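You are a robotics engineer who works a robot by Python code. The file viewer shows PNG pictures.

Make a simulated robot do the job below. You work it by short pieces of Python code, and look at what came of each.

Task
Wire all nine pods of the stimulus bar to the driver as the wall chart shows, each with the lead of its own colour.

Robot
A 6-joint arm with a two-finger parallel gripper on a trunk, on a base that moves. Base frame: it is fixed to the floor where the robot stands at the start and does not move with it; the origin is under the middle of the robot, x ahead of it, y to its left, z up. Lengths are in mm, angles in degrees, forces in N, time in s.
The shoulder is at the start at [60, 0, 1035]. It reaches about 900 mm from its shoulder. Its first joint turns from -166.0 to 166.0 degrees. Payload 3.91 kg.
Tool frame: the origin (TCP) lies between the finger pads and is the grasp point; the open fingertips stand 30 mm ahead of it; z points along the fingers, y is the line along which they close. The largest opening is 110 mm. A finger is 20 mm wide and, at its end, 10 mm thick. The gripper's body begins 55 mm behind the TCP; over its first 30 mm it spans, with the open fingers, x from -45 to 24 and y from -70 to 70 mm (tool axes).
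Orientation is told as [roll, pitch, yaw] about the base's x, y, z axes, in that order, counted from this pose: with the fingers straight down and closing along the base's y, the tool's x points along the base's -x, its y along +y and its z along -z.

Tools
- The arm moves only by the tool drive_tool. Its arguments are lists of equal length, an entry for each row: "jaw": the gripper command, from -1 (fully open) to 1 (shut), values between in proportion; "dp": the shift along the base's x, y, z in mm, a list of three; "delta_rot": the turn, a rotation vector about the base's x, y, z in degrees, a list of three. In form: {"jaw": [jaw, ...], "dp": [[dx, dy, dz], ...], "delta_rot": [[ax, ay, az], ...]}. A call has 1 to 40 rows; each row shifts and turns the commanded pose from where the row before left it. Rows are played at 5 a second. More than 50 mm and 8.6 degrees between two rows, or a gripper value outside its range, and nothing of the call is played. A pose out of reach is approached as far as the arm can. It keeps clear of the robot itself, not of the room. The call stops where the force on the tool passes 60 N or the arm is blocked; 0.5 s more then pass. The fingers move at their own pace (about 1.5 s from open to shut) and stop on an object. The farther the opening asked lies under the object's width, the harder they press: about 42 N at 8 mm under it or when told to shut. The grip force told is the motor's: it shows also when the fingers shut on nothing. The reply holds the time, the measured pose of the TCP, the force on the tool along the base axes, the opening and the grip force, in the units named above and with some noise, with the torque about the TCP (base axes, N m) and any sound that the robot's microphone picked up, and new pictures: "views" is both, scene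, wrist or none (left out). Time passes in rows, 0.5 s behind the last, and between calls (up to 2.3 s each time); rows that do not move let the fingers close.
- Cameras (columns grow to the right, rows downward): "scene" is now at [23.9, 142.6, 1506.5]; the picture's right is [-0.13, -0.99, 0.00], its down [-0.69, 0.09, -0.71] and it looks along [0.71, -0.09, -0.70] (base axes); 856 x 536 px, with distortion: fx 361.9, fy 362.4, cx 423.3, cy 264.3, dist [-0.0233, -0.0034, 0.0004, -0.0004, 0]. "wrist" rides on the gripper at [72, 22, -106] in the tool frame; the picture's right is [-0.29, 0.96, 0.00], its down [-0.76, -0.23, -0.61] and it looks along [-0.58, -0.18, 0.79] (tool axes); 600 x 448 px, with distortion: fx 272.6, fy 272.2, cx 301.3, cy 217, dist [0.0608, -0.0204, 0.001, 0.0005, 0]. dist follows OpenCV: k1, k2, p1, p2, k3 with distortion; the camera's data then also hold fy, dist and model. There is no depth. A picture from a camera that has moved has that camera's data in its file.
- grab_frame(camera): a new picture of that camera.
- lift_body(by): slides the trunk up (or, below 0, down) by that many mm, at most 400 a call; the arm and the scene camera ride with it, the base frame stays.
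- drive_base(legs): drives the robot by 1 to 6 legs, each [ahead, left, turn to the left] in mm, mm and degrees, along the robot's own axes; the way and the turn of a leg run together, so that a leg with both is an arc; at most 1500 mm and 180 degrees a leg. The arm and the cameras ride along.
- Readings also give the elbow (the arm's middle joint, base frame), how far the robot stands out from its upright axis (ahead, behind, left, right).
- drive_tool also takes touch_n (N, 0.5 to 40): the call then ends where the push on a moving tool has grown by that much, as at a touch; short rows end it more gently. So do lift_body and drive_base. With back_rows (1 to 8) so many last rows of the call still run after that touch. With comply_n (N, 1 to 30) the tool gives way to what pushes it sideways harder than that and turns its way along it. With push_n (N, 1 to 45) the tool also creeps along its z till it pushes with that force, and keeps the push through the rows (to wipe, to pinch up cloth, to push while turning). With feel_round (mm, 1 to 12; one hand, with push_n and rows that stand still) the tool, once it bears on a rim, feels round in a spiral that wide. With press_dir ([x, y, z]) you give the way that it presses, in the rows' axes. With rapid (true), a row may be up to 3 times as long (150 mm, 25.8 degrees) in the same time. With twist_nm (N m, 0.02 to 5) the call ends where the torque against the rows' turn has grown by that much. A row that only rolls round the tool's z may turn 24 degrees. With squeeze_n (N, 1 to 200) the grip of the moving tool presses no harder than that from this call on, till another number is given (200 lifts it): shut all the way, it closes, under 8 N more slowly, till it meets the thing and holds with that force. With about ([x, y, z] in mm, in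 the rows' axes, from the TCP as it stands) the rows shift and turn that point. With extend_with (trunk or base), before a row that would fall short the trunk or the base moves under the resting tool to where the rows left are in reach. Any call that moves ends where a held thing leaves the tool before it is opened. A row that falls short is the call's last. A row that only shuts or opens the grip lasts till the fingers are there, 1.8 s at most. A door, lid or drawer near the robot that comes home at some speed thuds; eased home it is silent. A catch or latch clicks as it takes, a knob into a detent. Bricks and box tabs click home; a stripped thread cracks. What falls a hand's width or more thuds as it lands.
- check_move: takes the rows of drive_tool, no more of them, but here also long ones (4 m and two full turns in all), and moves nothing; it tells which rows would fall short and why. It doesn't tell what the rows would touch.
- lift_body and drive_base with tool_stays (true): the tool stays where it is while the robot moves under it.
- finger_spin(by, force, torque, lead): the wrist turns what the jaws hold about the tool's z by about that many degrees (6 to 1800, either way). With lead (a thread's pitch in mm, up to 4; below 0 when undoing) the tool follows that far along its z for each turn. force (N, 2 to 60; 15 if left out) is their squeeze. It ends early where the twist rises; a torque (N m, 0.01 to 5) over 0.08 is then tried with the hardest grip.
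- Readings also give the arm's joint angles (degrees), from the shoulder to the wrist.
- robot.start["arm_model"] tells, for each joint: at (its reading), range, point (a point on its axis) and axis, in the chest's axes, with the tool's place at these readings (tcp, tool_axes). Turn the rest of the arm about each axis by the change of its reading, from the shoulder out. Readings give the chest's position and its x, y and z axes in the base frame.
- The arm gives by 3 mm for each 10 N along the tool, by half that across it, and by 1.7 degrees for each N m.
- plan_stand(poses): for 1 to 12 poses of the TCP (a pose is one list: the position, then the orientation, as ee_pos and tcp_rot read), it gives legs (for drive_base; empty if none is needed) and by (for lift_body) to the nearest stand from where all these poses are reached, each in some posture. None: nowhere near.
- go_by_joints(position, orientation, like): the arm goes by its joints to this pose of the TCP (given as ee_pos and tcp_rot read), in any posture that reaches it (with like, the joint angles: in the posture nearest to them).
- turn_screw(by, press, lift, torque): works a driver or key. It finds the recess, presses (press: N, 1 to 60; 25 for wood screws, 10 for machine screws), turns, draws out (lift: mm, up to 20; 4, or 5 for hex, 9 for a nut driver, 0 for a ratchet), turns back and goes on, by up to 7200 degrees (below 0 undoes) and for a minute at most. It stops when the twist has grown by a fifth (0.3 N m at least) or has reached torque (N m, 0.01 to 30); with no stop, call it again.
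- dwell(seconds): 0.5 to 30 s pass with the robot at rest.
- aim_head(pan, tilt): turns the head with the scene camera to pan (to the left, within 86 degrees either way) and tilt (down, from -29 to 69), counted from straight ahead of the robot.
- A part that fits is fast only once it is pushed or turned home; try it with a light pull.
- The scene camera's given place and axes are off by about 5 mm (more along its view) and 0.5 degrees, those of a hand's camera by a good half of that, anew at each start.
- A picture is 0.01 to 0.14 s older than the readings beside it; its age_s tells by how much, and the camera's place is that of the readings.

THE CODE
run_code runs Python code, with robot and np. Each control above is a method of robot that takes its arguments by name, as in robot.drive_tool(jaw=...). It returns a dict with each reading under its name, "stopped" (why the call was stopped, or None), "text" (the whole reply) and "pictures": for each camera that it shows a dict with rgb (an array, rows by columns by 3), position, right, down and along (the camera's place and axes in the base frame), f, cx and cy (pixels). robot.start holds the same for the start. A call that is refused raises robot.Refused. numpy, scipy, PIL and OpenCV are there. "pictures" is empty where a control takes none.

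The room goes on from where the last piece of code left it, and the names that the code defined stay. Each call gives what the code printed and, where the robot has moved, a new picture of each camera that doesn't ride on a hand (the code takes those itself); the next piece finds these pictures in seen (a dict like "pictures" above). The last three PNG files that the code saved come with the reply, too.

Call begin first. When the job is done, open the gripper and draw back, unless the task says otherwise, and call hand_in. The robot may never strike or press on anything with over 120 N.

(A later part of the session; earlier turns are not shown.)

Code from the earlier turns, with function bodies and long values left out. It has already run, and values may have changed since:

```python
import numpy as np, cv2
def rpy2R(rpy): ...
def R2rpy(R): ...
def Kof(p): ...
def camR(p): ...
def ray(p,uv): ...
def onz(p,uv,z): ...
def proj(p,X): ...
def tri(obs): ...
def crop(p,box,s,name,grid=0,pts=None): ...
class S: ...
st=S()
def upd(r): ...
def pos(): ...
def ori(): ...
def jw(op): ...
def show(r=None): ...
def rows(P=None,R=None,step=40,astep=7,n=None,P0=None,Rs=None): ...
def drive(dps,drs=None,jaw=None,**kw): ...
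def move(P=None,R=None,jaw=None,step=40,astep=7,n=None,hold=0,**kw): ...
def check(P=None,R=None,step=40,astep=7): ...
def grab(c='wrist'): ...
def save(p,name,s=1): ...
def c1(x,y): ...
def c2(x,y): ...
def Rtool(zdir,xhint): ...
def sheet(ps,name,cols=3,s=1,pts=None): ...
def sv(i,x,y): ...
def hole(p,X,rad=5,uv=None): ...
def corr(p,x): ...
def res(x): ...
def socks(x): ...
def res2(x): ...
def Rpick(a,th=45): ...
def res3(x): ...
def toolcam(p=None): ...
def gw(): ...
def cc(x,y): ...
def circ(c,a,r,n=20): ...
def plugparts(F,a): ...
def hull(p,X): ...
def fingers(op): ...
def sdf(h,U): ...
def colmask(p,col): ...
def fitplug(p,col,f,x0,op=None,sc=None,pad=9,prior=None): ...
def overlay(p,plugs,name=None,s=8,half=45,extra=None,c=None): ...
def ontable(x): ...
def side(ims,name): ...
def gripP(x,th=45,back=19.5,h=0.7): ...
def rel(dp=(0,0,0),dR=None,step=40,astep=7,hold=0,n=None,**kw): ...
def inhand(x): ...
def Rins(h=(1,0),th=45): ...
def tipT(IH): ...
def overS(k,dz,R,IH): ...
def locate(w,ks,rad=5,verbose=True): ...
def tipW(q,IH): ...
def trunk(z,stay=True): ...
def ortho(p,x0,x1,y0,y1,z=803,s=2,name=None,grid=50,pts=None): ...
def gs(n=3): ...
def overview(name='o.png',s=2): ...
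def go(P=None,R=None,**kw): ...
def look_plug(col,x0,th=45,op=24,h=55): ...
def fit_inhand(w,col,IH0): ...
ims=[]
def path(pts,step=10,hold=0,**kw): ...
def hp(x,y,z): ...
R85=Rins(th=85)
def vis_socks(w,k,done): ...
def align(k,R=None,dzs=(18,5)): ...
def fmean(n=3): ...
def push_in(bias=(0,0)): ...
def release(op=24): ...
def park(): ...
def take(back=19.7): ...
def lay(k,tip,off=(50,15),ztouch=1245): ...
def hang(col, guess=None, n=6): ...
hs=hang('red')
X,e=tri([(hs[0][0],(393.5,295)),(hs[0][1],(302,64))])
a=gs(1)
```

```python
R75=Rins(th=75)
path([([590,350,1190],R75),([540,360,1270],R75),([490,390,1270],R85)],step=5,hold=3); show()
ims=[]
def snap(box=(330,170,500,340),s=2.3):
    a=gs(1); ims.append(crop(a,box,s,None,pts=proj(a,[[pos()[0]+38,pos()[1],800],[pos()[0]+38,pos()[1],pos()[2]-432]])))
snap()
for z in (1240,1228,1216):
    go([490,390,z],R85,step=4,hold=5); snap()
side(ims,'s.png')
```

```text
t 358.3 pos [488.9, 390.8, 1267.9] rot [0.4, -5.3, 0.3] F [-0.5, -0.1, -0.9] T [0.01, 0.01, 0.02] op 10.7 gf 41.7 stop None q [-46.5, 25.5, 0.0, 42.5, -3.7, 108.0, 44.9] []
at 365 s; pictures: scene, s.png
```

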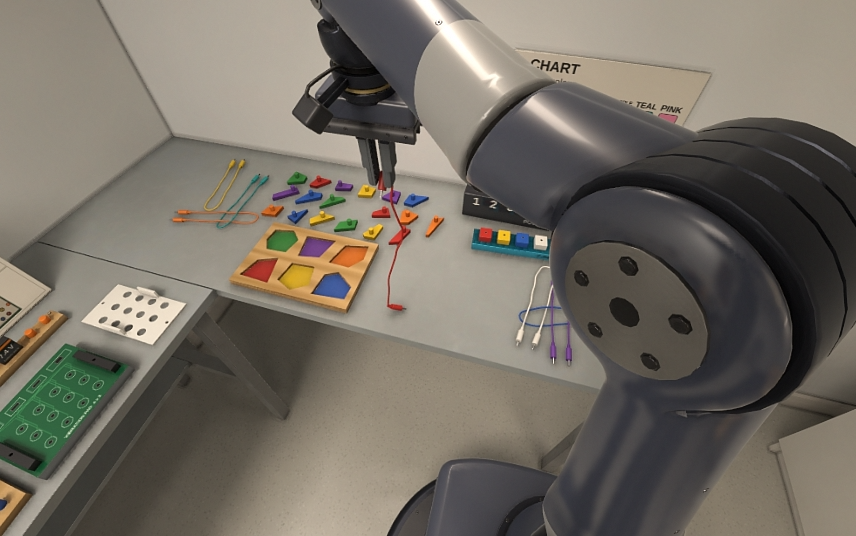

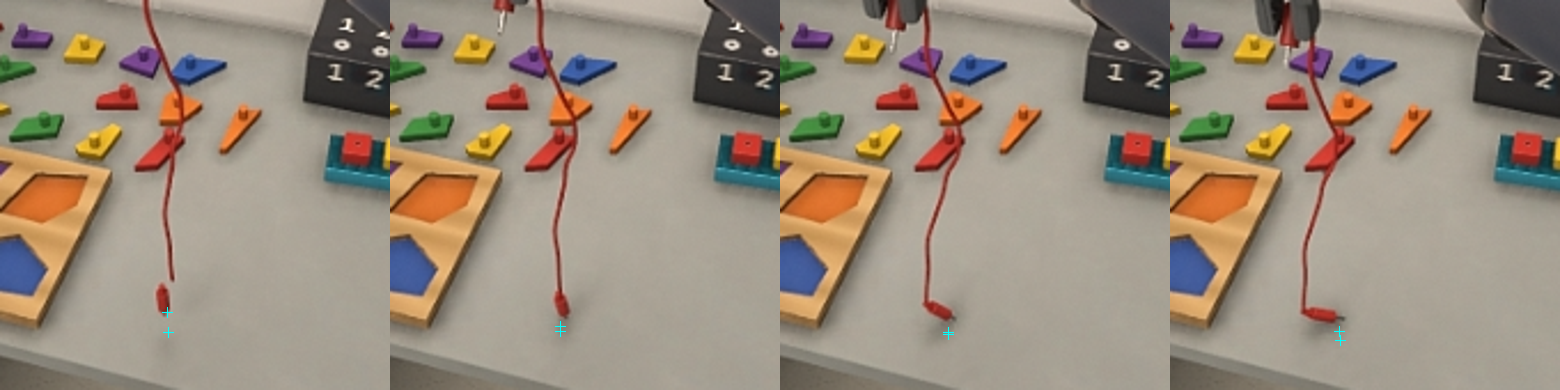

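```python
ims=[]
path([([480,410,1250],R85),([455,440,1245],R85)],step=4,hold=5); snap()
for P in ([470,430,1232],[500,405,1205],[545,372,1150]):
    go(P,R85,step=5,hold=3); snap()
side(ims,'s.png')
```

```text
at 380 s; pictures: scene, s.png
```

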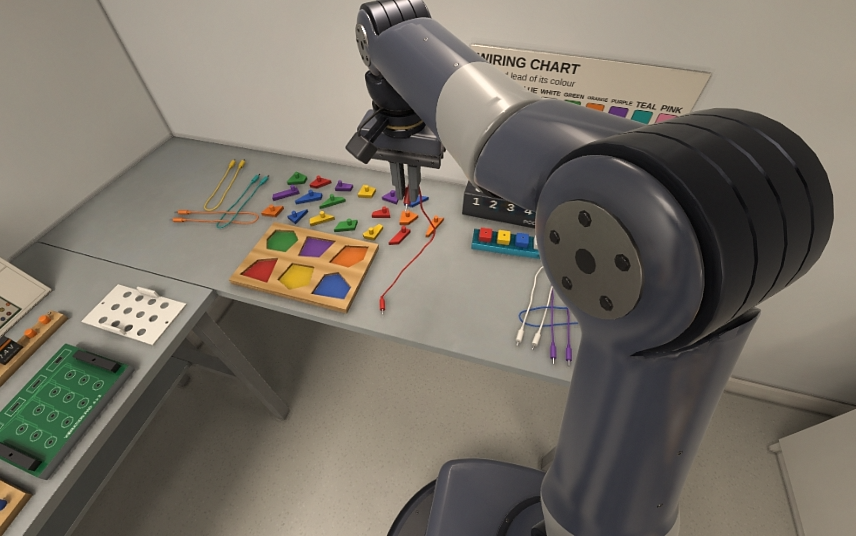

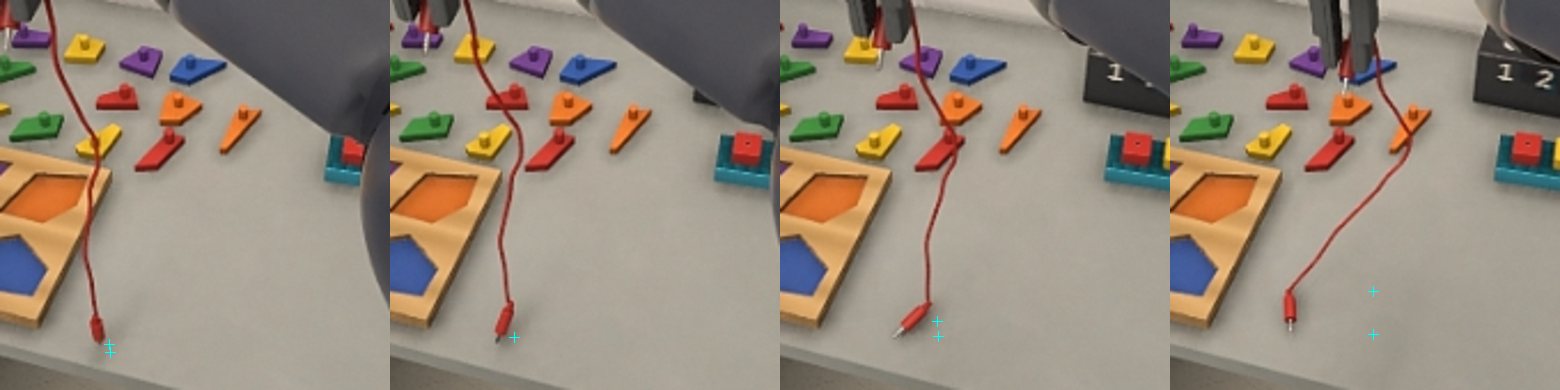

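```python
ims=[]
path([([620,320,1110],R85)],step=6,hold=2); snap()
path([([700,270,1040],Rins(th=70))],step=6,hold=2); snap()
trunk(835); R=Rins()
path([([750,240,980],R)],step=6,hold=2); snap((330,110,500,280))
align(0); snap((330,110,500,280)); side(ims,'s.png')
```

```text
locate [0, 1, 2, 3] shift [ 1.23  1.23 -0.79] [0.03 0.02 0.09] res [-0.1  0.1  0.1 -0.   0.1 -0.1 -0.1 -0. ]
tip-socket [-0.58  0.61 17.82] F [1.4, -0.8, -0.4]
locate [0, 1, 2, 3] shift [-0.28  1.12  0.36] [-0.02 -0.02 -0.05] res [-0.1  0.   0.2 -0.1  0.1 -0.  -0.2  0.1]
tip-socket [ 1.14 -0.82  4.93] F [-0.2, 0.0, -0.4]
at 400 s; pictures: scene, f.png, w.png, s.png
```

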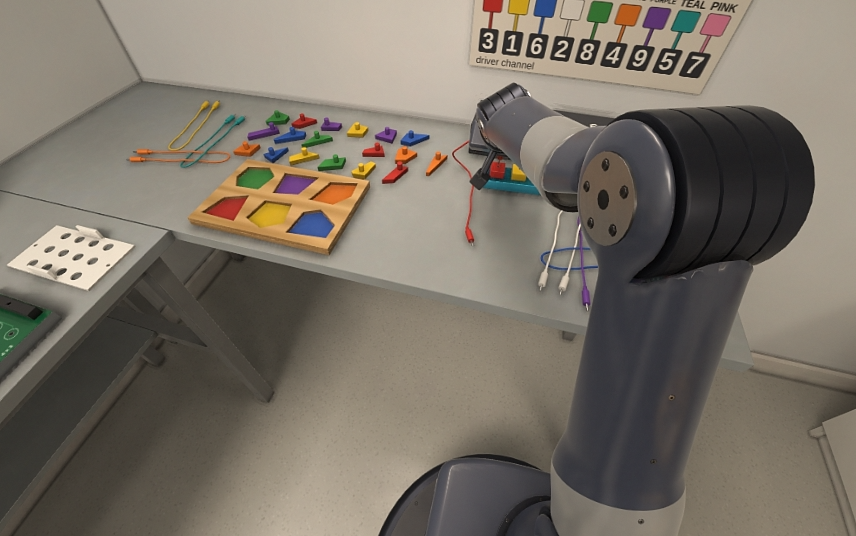

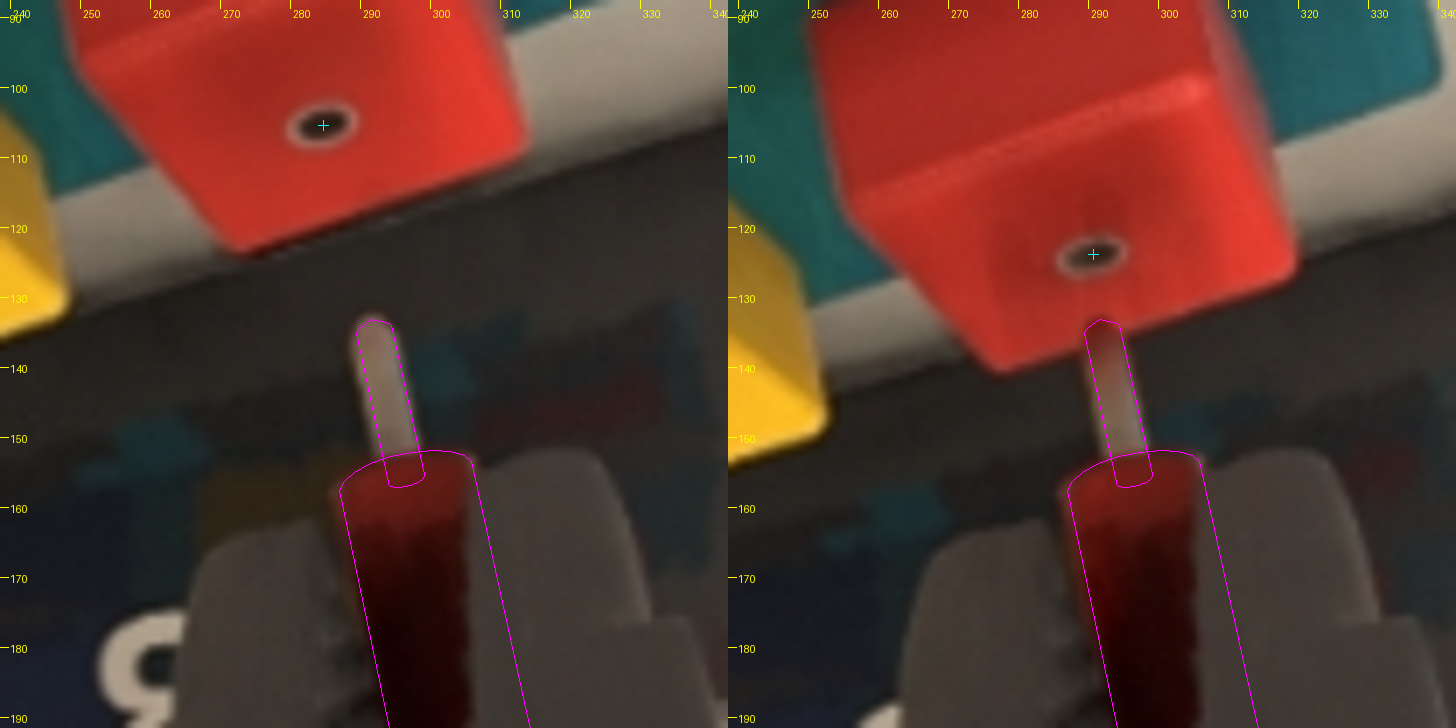

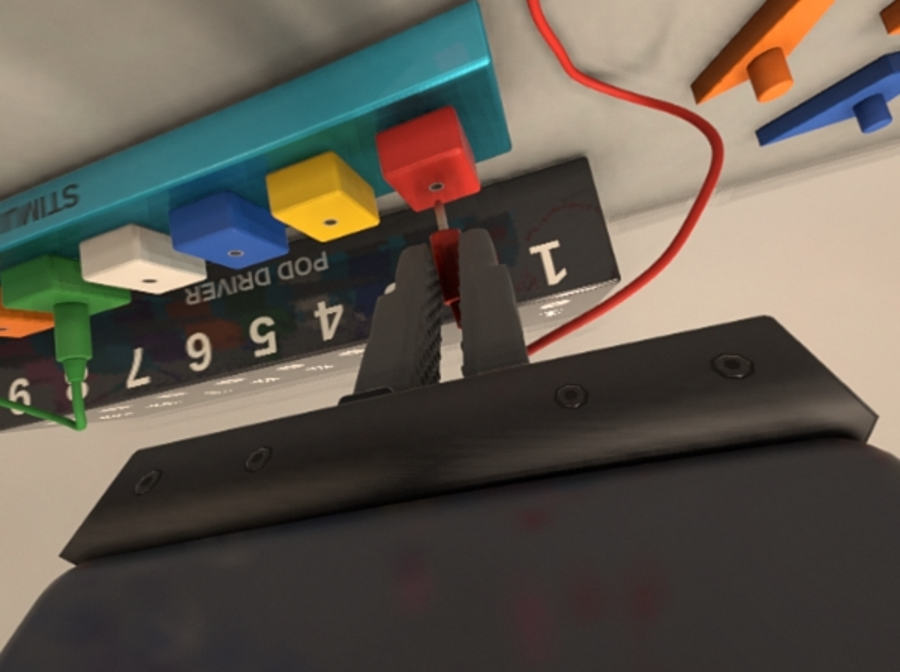

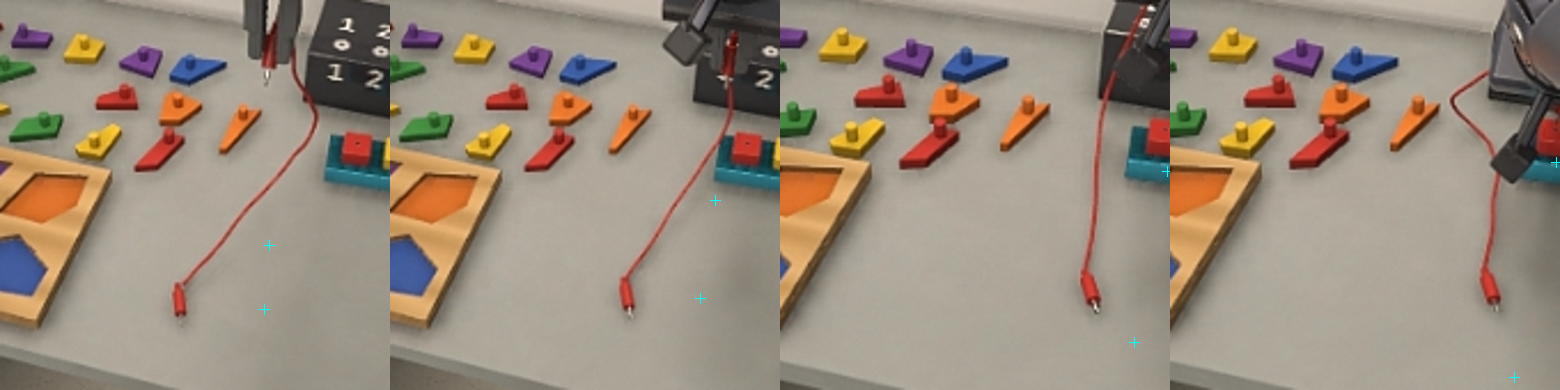

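```python
ok=push_in(bias=(0.5,0.2)); print(ok)
if ok:
    release(); rel([-50,0,70],step=15,hold=2); save(gw(),'w.png',1.5); park(); ov=overview()
```

```text
cmd -4 z -3.6 [ 2.24 -0.46  1.74]
 cmd -6 z -3.7 [ 1.07 -1.43  3.19]
 cmd -9 z -8.1 [1.49 0.39 3.37]
 cmd -12 z -9.6 [ 1.05 -0.29  6.58]
 cmd -15 z -10.0 [ 1.13 -1.59  9.48]
 cmd -18 z -13.9 [0.83 0.19 7.89]
 cmd -21 z -15.8 [ 0.71 -0.02 11.96]
 cmd -23 z -15.9 [ 0.4  -0.13 15.43]
locate [1, 2, 3] shift [-0.07  0.93  0.48] [-0.02 -0.   -0.01] res [ 0.   0.   0.1 -0.1 -0.1  0.1]
pressed tip [ -0.2    0.49 -14.04]
True
  pull -15.3 -15.5 [1.17 0.95 2.14]
  pull -14.3 -15.4 [0.12 1.71 0.57]
  pull -13.3 -13.8 [-0.2   1.58 -2.91]
held True reseated with [-0.86  1.21  5.42]
at 434 s; pictures: scene, g.png, w.png, o.png
```

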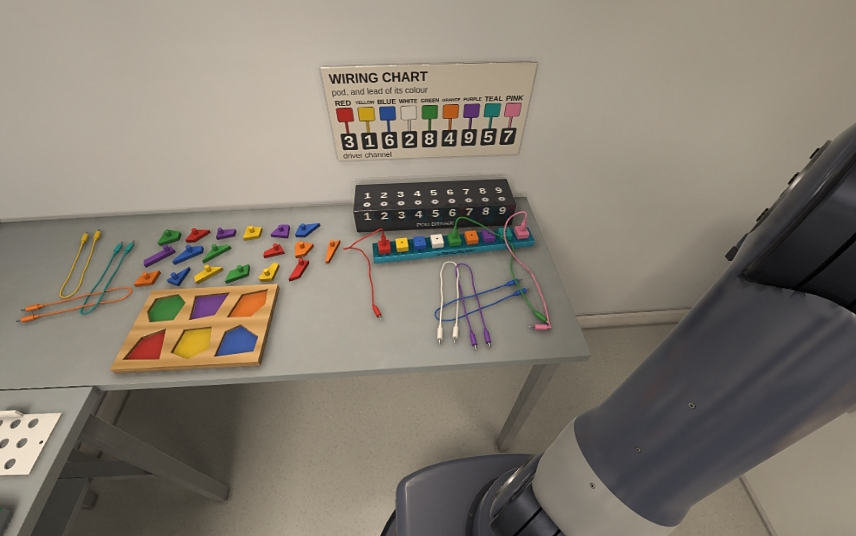

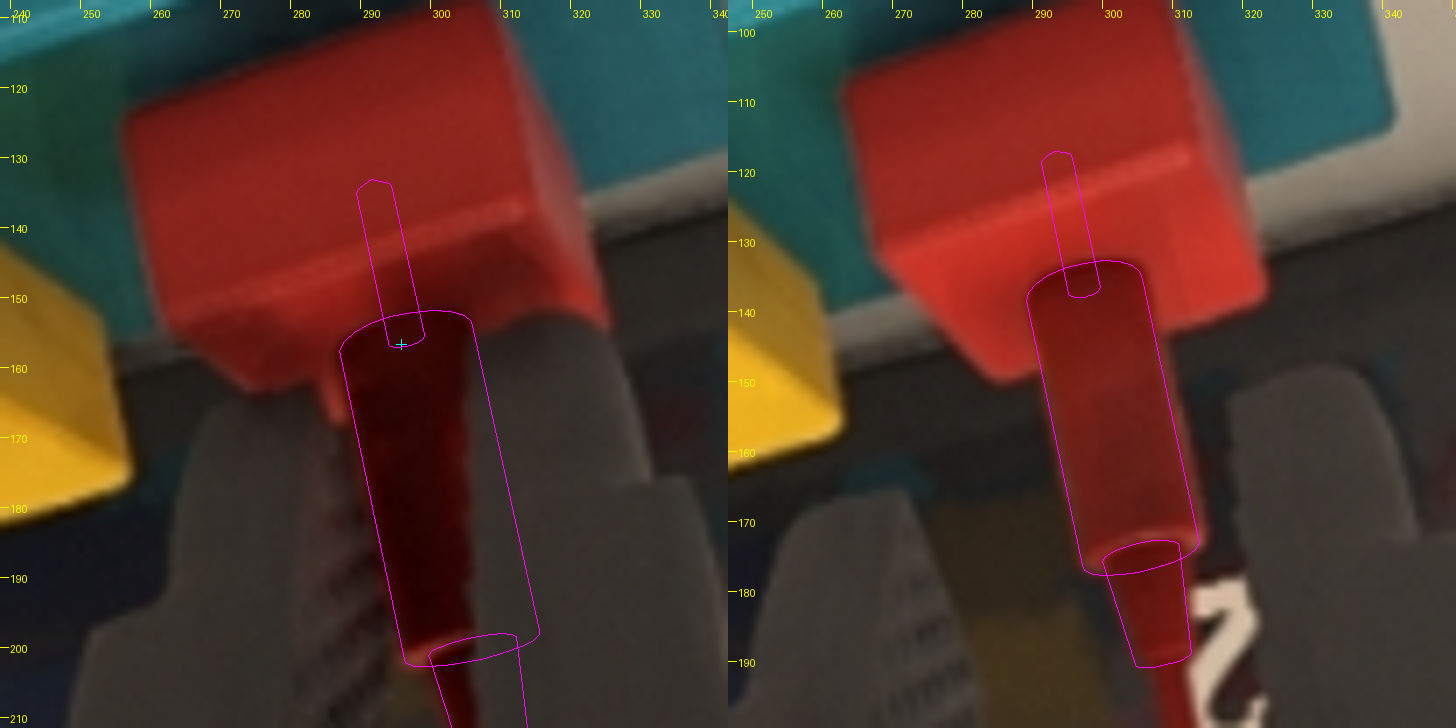

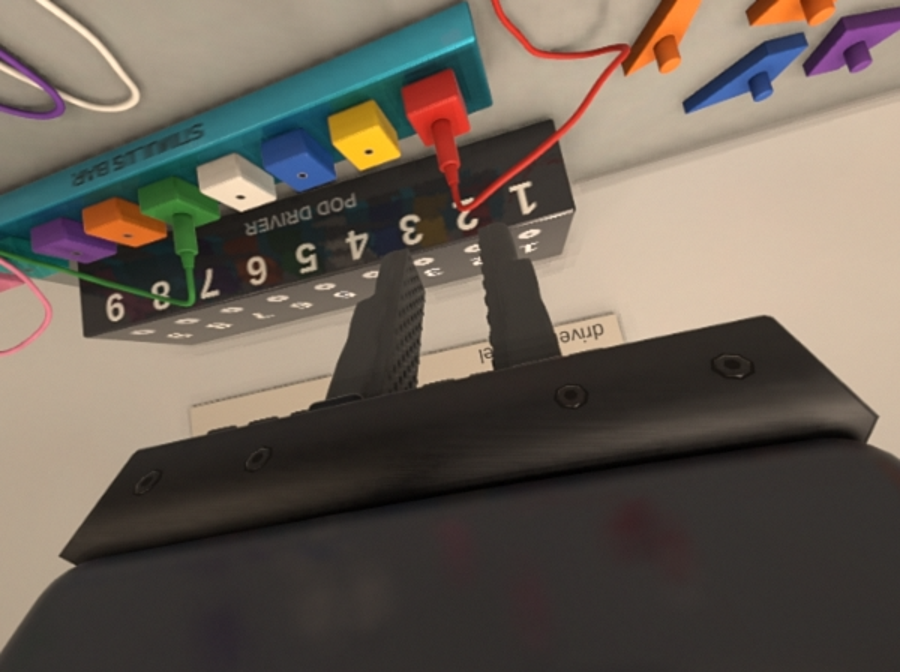

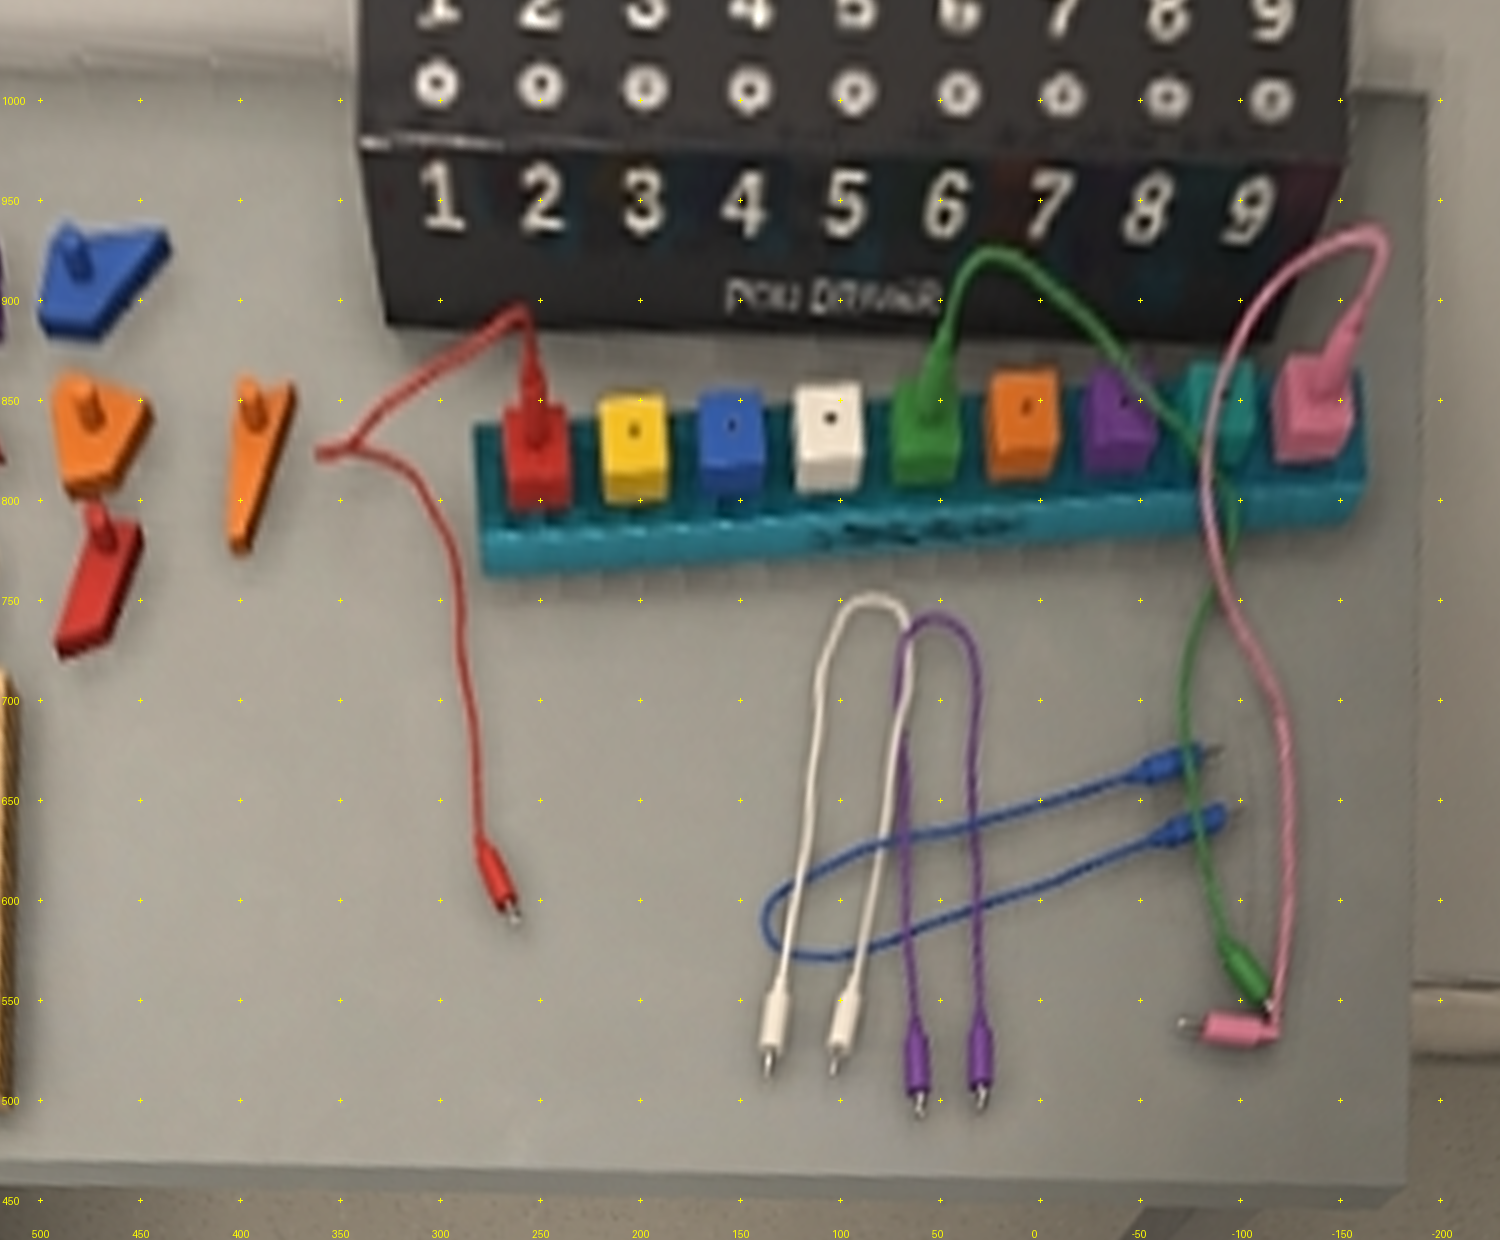

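```python
go([560,60,1000],Rpick([-1,0],25))
look_plug('white',[523,133,175],op=22); take()
ims=[]
def snapw(z=None):
    a=gs(1); ims.append(ortho(a,450,900,-60,260,s=1.4))
go([610,190,960],R85,step=15); 
go([700,210,1040],R75,step=8,hold=2); snapw()
go([760,210,1090],Rins(th=60),step=6,hold=2); snapw()
side(ims,'s.png'); show()
```

```text
far fit [520.53 133.25 170.95] 0.8803391367051423
near fit [519.5  133.69 171.26] 0.769622792888965
STOPPED stopped in row 8: the force on the tool changed by as much as was asked; the commanded pose now lies on the row's line, as far along as the tool got
touch True [-0.69, -0.15, 1.39] corner height 1.3 0.1
opening 10.5 [0.2, 1.0, 0.2]
in hand [37.23  5.4   0.    0.2 ] 0.8182673635490146 op 10.5
t 456.1 pos [759.6, 210.2, 1090.3] rot [-0.2, -30.0, 0.2] F [0.0, 1.3, 0.5] T [-0.01, -0.02, 0.01] op 10.5 gf 42.1 stop None q [-16.7, 36.2, 0.0, 61.7, -10.4, 53.5, 20.7] []
at 456 s; pictures: scene, f.png, g.png, s.png
```

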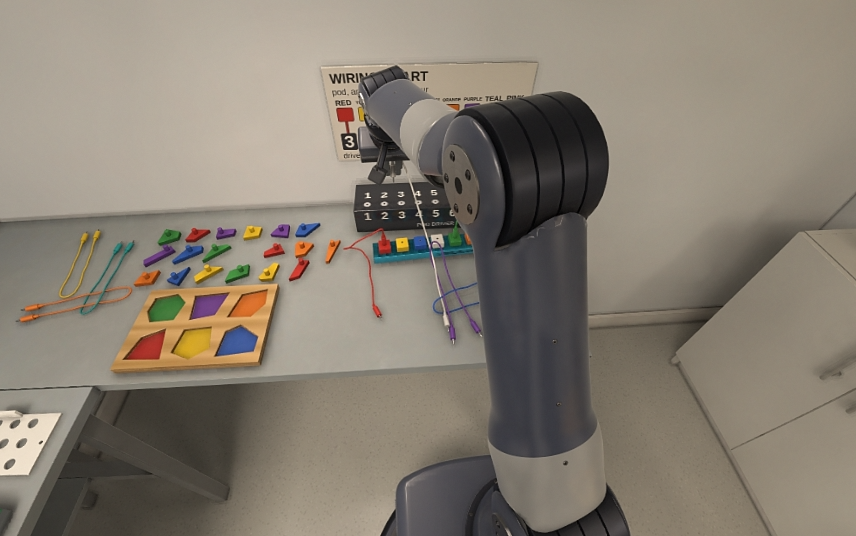

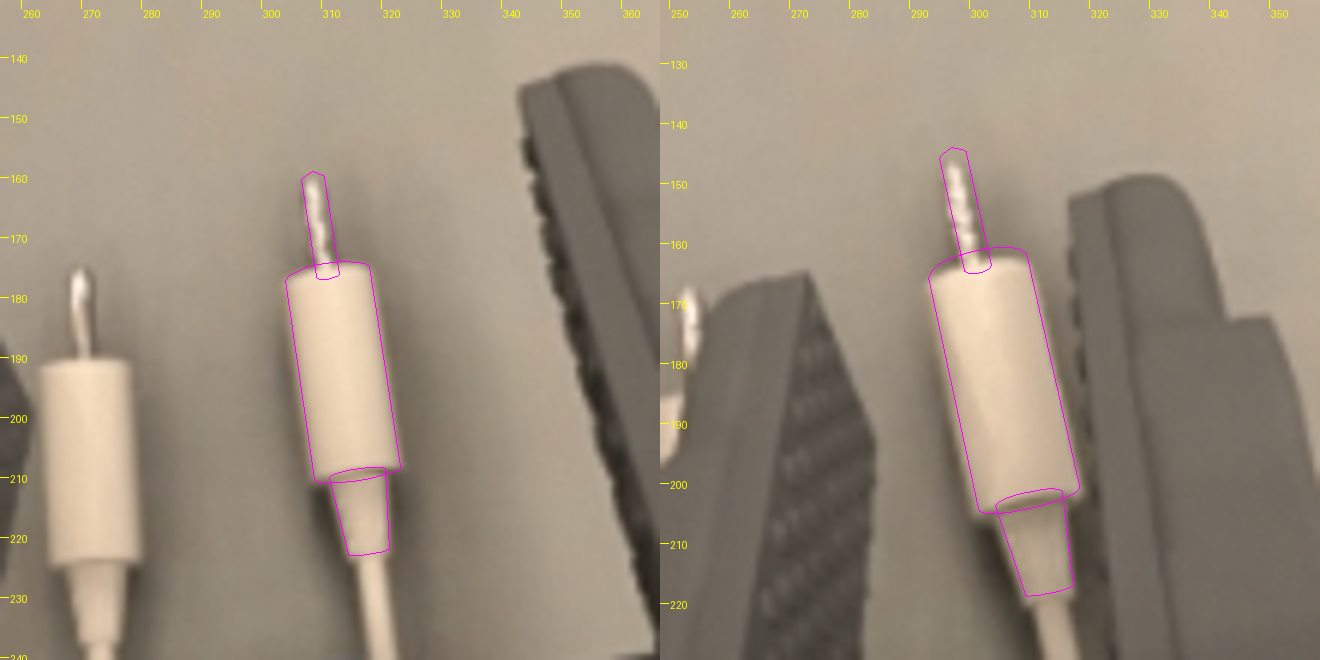

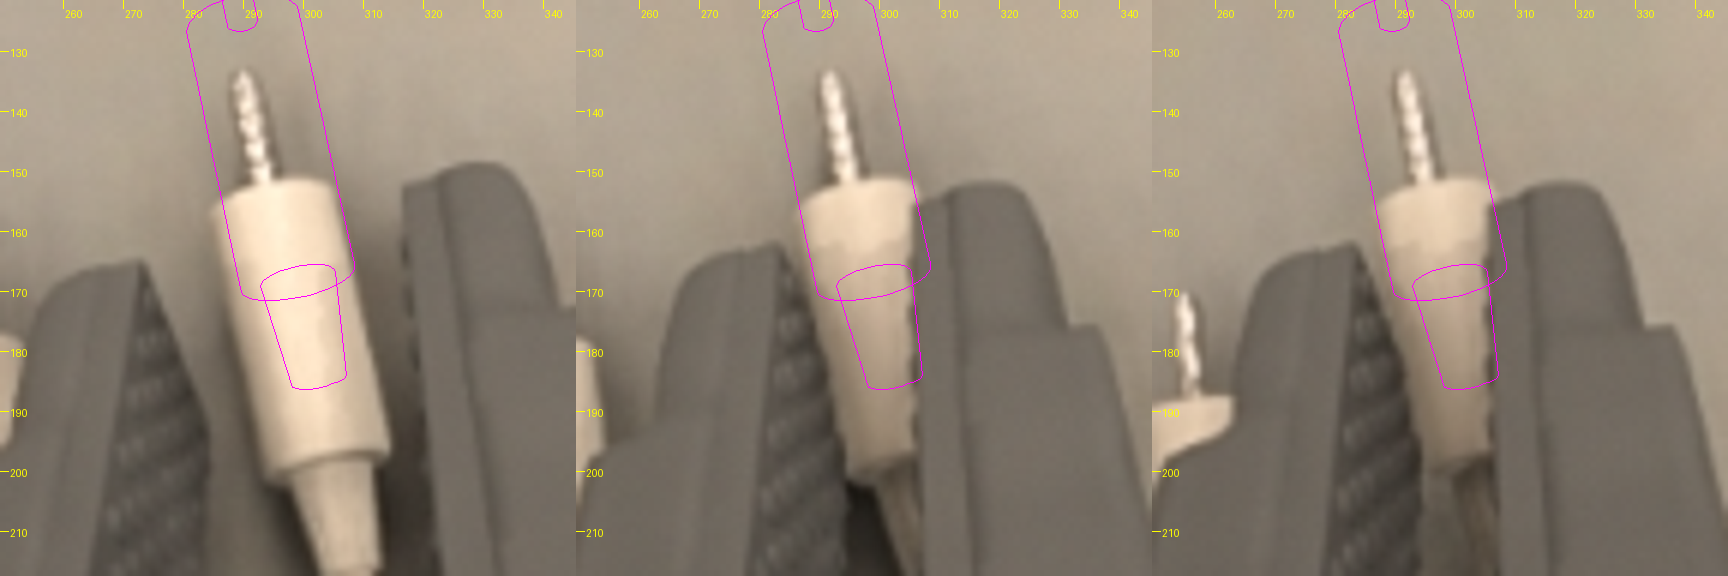

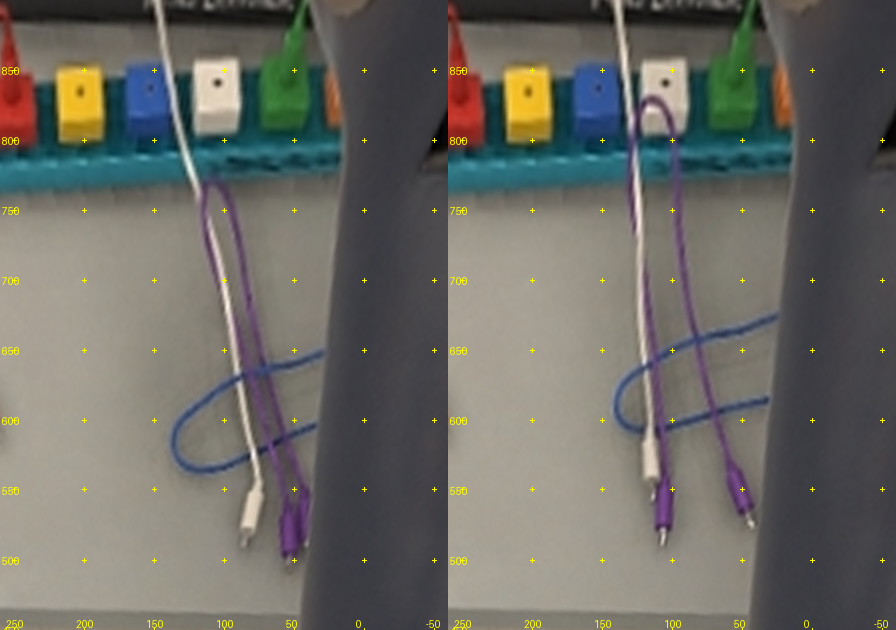

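```python
st.IH=[18.6,5.4,0,0.1]
ims=[]
def snapc():
    a=gs(1); ims.append(crop(a,(380,150,510,360),3.2,None))
snapc()
go([770,220,1130],Rins(th=60),step=4,hold=2); snapc()
go([770,230,1170],Rins(th=60),step=4,hold=2); snapc()
go([750,240,1220],Rins(th=55),step=4,hold=2); snapc()
side(ims,'s.png'); show()
```

```text
t 465.0 pos [751.0, 240.7, 1219.1] rot [0.0, -34.6, -0.1] F [-0.3, -0.2, -0.5] T [-0.02, 0.02, -0.01] op 10.5 gf 41.8 stop None q [-20.7, 32.7, 0.0, 46.5, -12.5, 68.4, 22.0] []
at 465 s; pictures: scene, s.png
```

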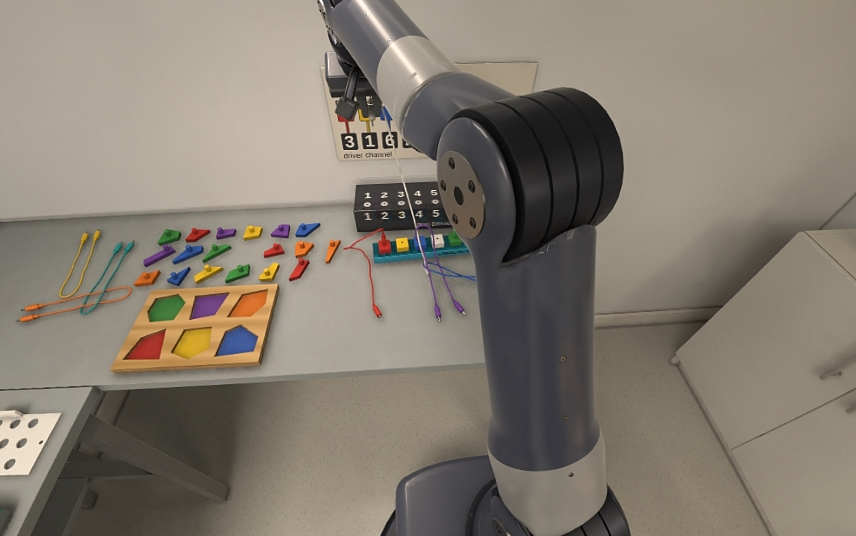

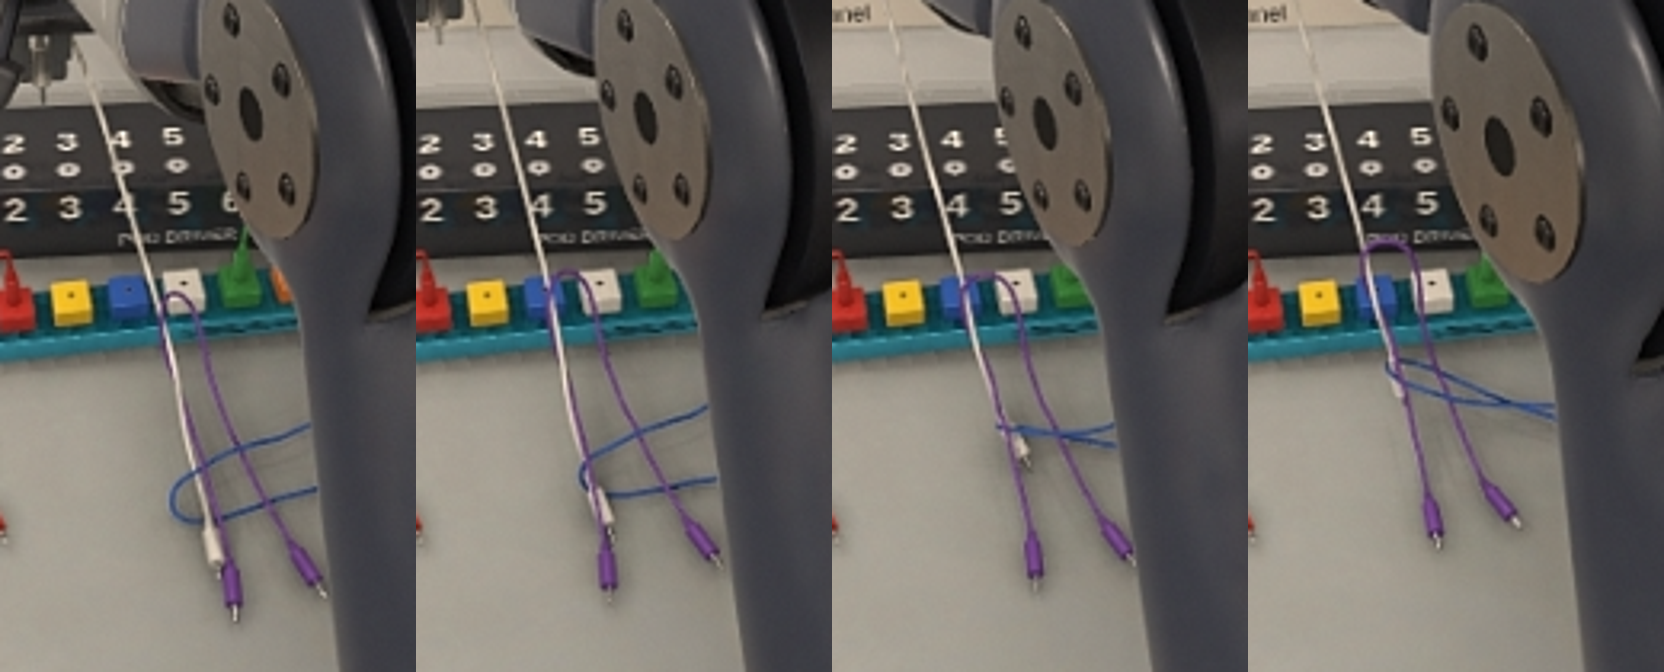

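```python
go([640,140,1200],R75,step=6,hold=2); w1=gw(); a1=gs(1)
go([590,90,1210],R85,step=5,hold=3); w2=gw(); a2=gs(1)
side([crop(w1,(150,0,450,220),2.7,None),crop(w2,(150,0,450,220),2.7,None)],'f.png')
side([crop(a1,(380,150,540,360),3.2,None),crop(a2,(380,150,540,360),3.2,None)],'s.png')
```

```text
at 474 s; pictures: scene, f.png, s.png
```

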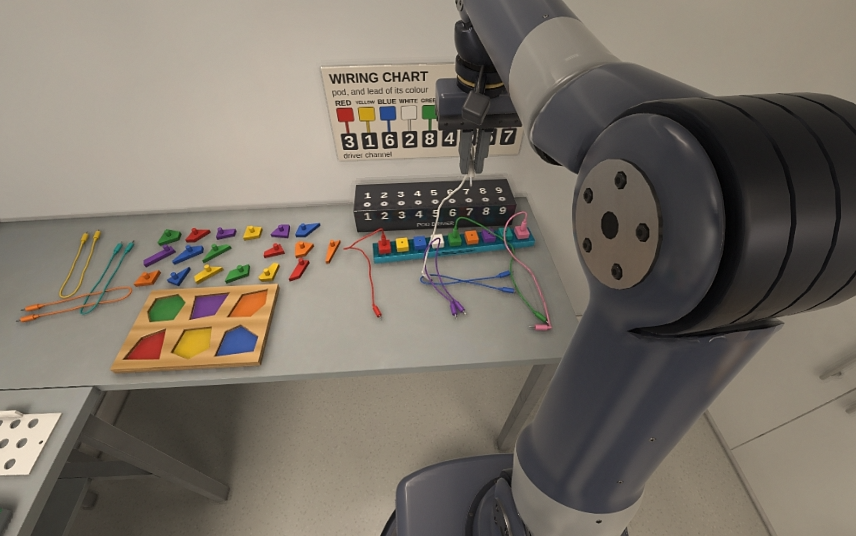

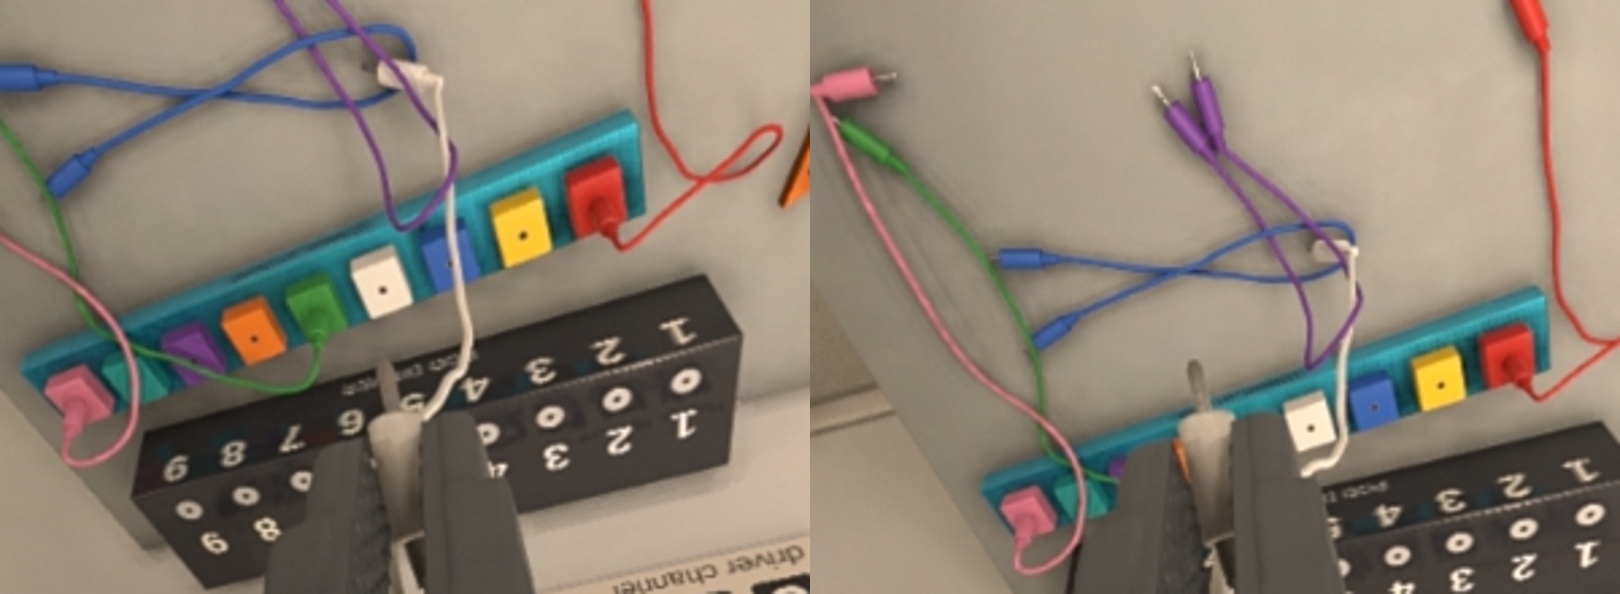

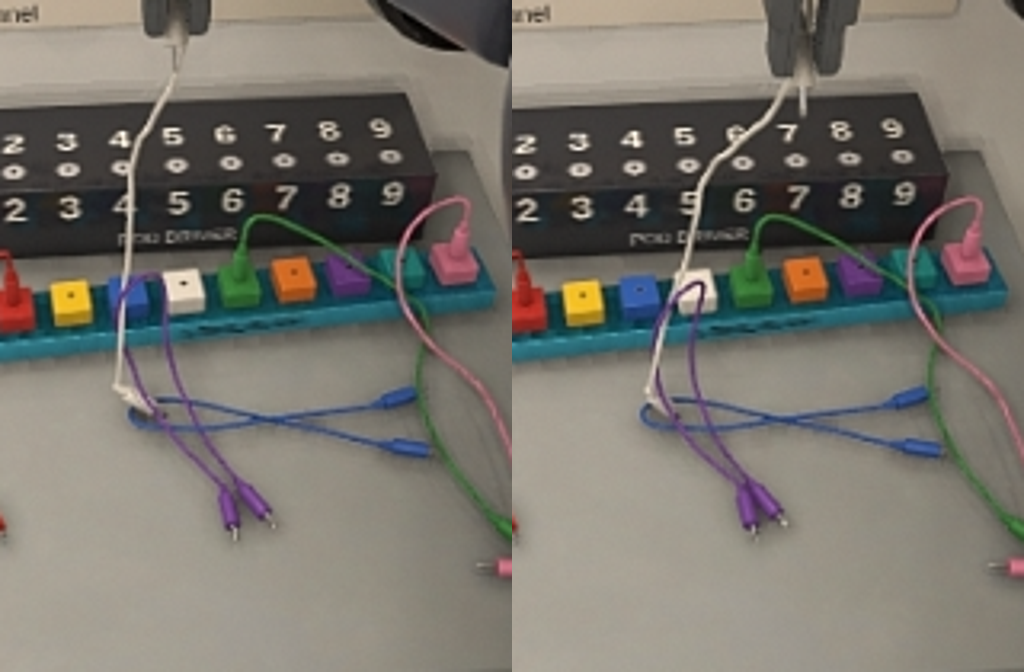

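```python
ims=[];ws=[]
for P,R in (([600,120,1245],R85),([600,130,1275],Rins(th=80)),([600,140,1310],R75)):
    go(P,R,step=4,hold=3); ws.append(crop(gw(),(230,0,430,220),2.7,None)); ims.append(crop(gs(1),(380,150,540,360),3.2,None))
side(ims,'s.png'); side(ws,'f.png')
```

```text
at 482 s; pictures: scene, s.png, f.png
```

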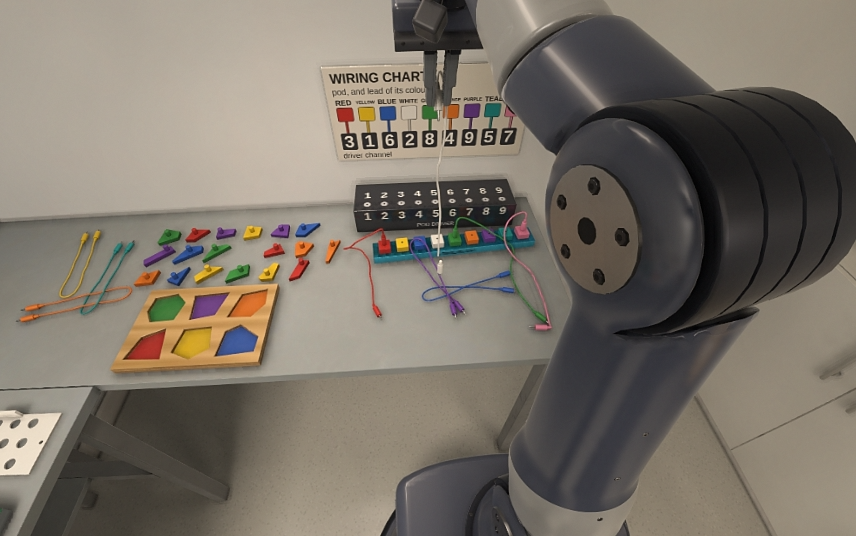

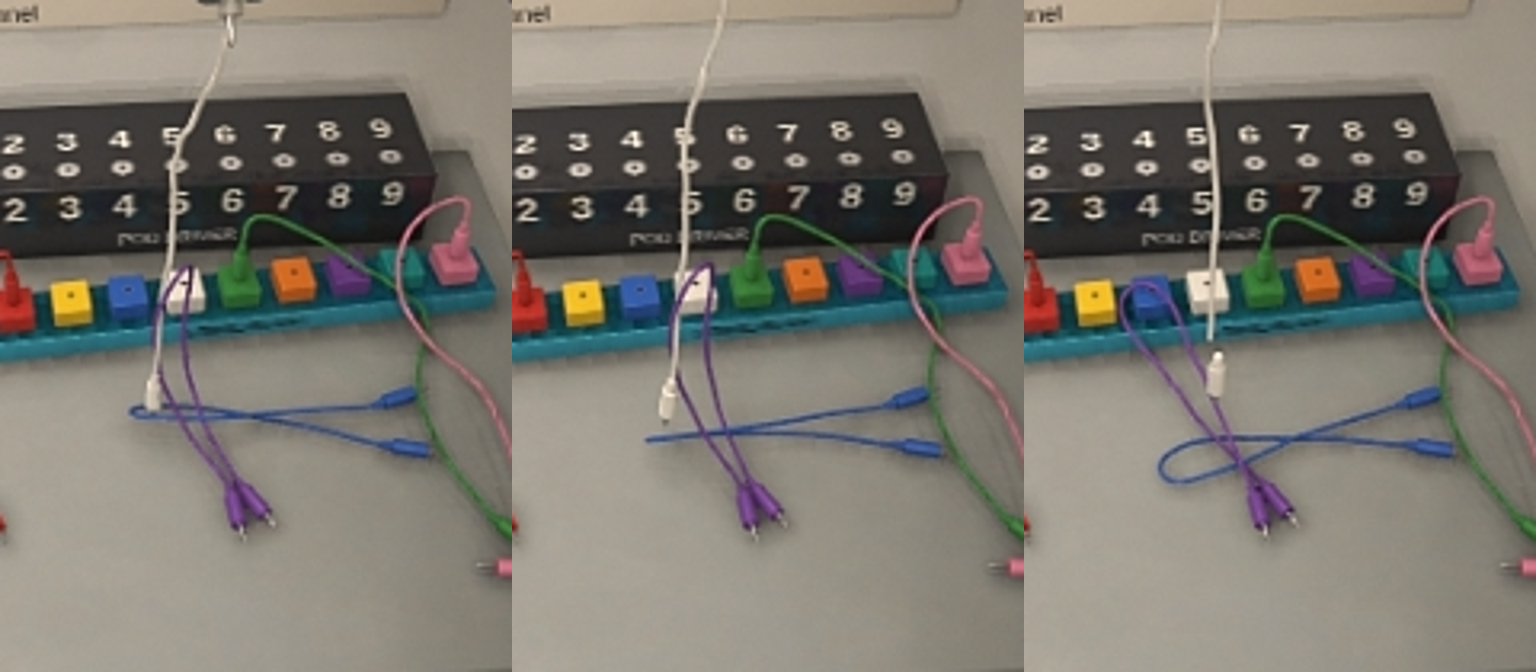

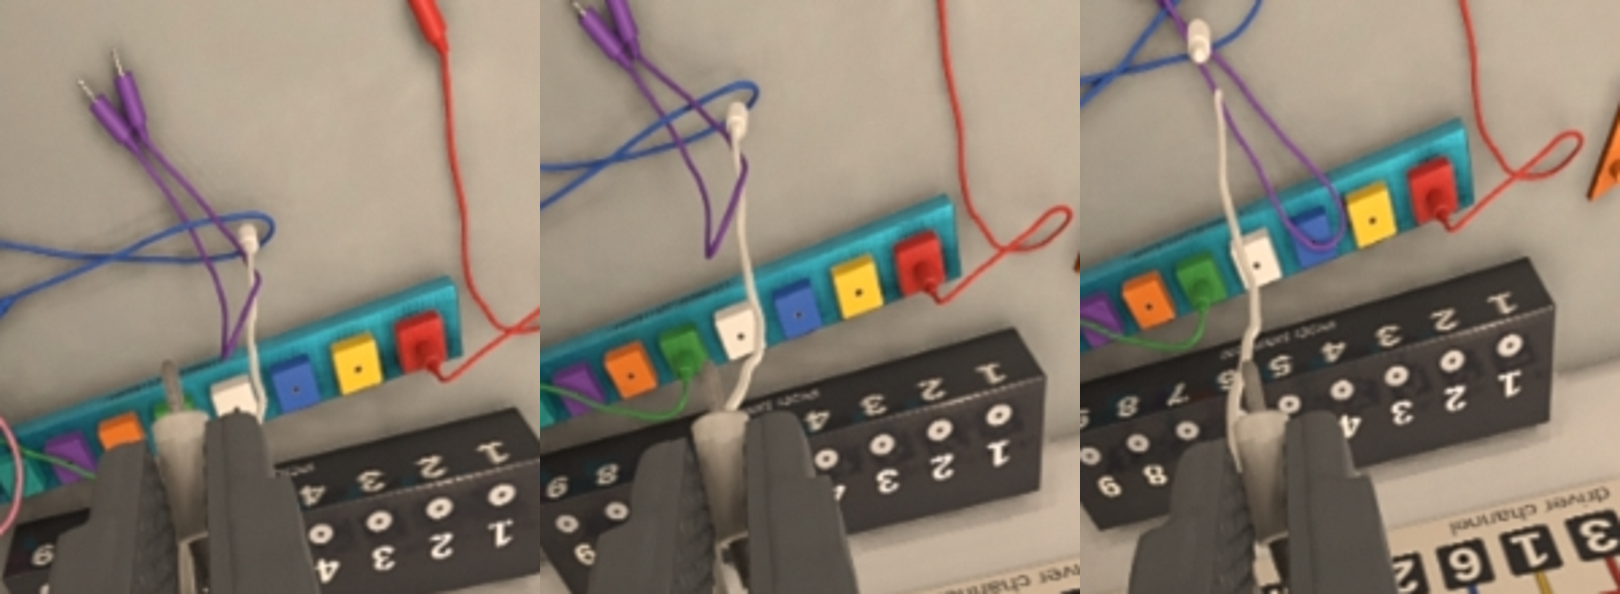

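```python
def lay(k,tip,off=(38,0),zt=1240,pics=True):
    t=np.array(tip,float)-off; R=Rins(th=st.th); E=overS(k,50,R,st.IH); D=E[:2]-t; L=np.linalg.norm(D); u=D/L
    ims=[]
    def sn():
        if pics: ims.append(ortho(gs(1),430,860,tip[1]-190,tip[1]+110,s=1.3))
    path([([t[0],t[1],zt+40],R85)],step=6,hold=5)
    path([([t[0],t[1],zt+3],R85),(np.r_[t+u*18,zt-9],R85),(np.r_[t+u*55,zt-36],R85)],step=4,hold=1); sn()
    path([(np.r_[t+u*L*0.33,zt-90],R85),(np.r_[t+u*L*0.55,zt-150],R85)],step=6,hold=1); sn()
    path([(np.r_[t+u*L*0.75,zt-215],Rins(th=70))],step=6,hold=1); sn()
    trunk(835)
    path([(np.r_[t+u*L*0.92,E[2]+35],R),(E,R)],step=6,hold=1); sn()
    if pics: side(ims,'s.png')
go([520,220,1295],R85,step=6)
lay(3,(500,235)); align(3)
```

```text
locate [1, 2, 3, 5, 6, 7] shift [-0.2   0.76 -1.27] [ 0.04  0.08 -0.04] res [-0.1  0.1  0.1 -0.3  0.2 -0.1 -0.3  0.2 -0.3  0.6  2.5 -1.2]
tip-socket [-1.1   0.61 17.89] F [0.7, -0.3, -0.4]
locate [1, 2, 3, 5, 6] shift [ 0.97 -0.34 -0.43] [-0.01 -0.03 -0.  ] res [-0.1  0.2  0.1 -0.4 -0.   0.  -0.   0.1  0.  -0. ]
tip-socket [-0.27 -0.14  4.59] F [0.2, 0.0, 0.7]
at 519 s; pictures: scene, s.png, f.png, w.png
```

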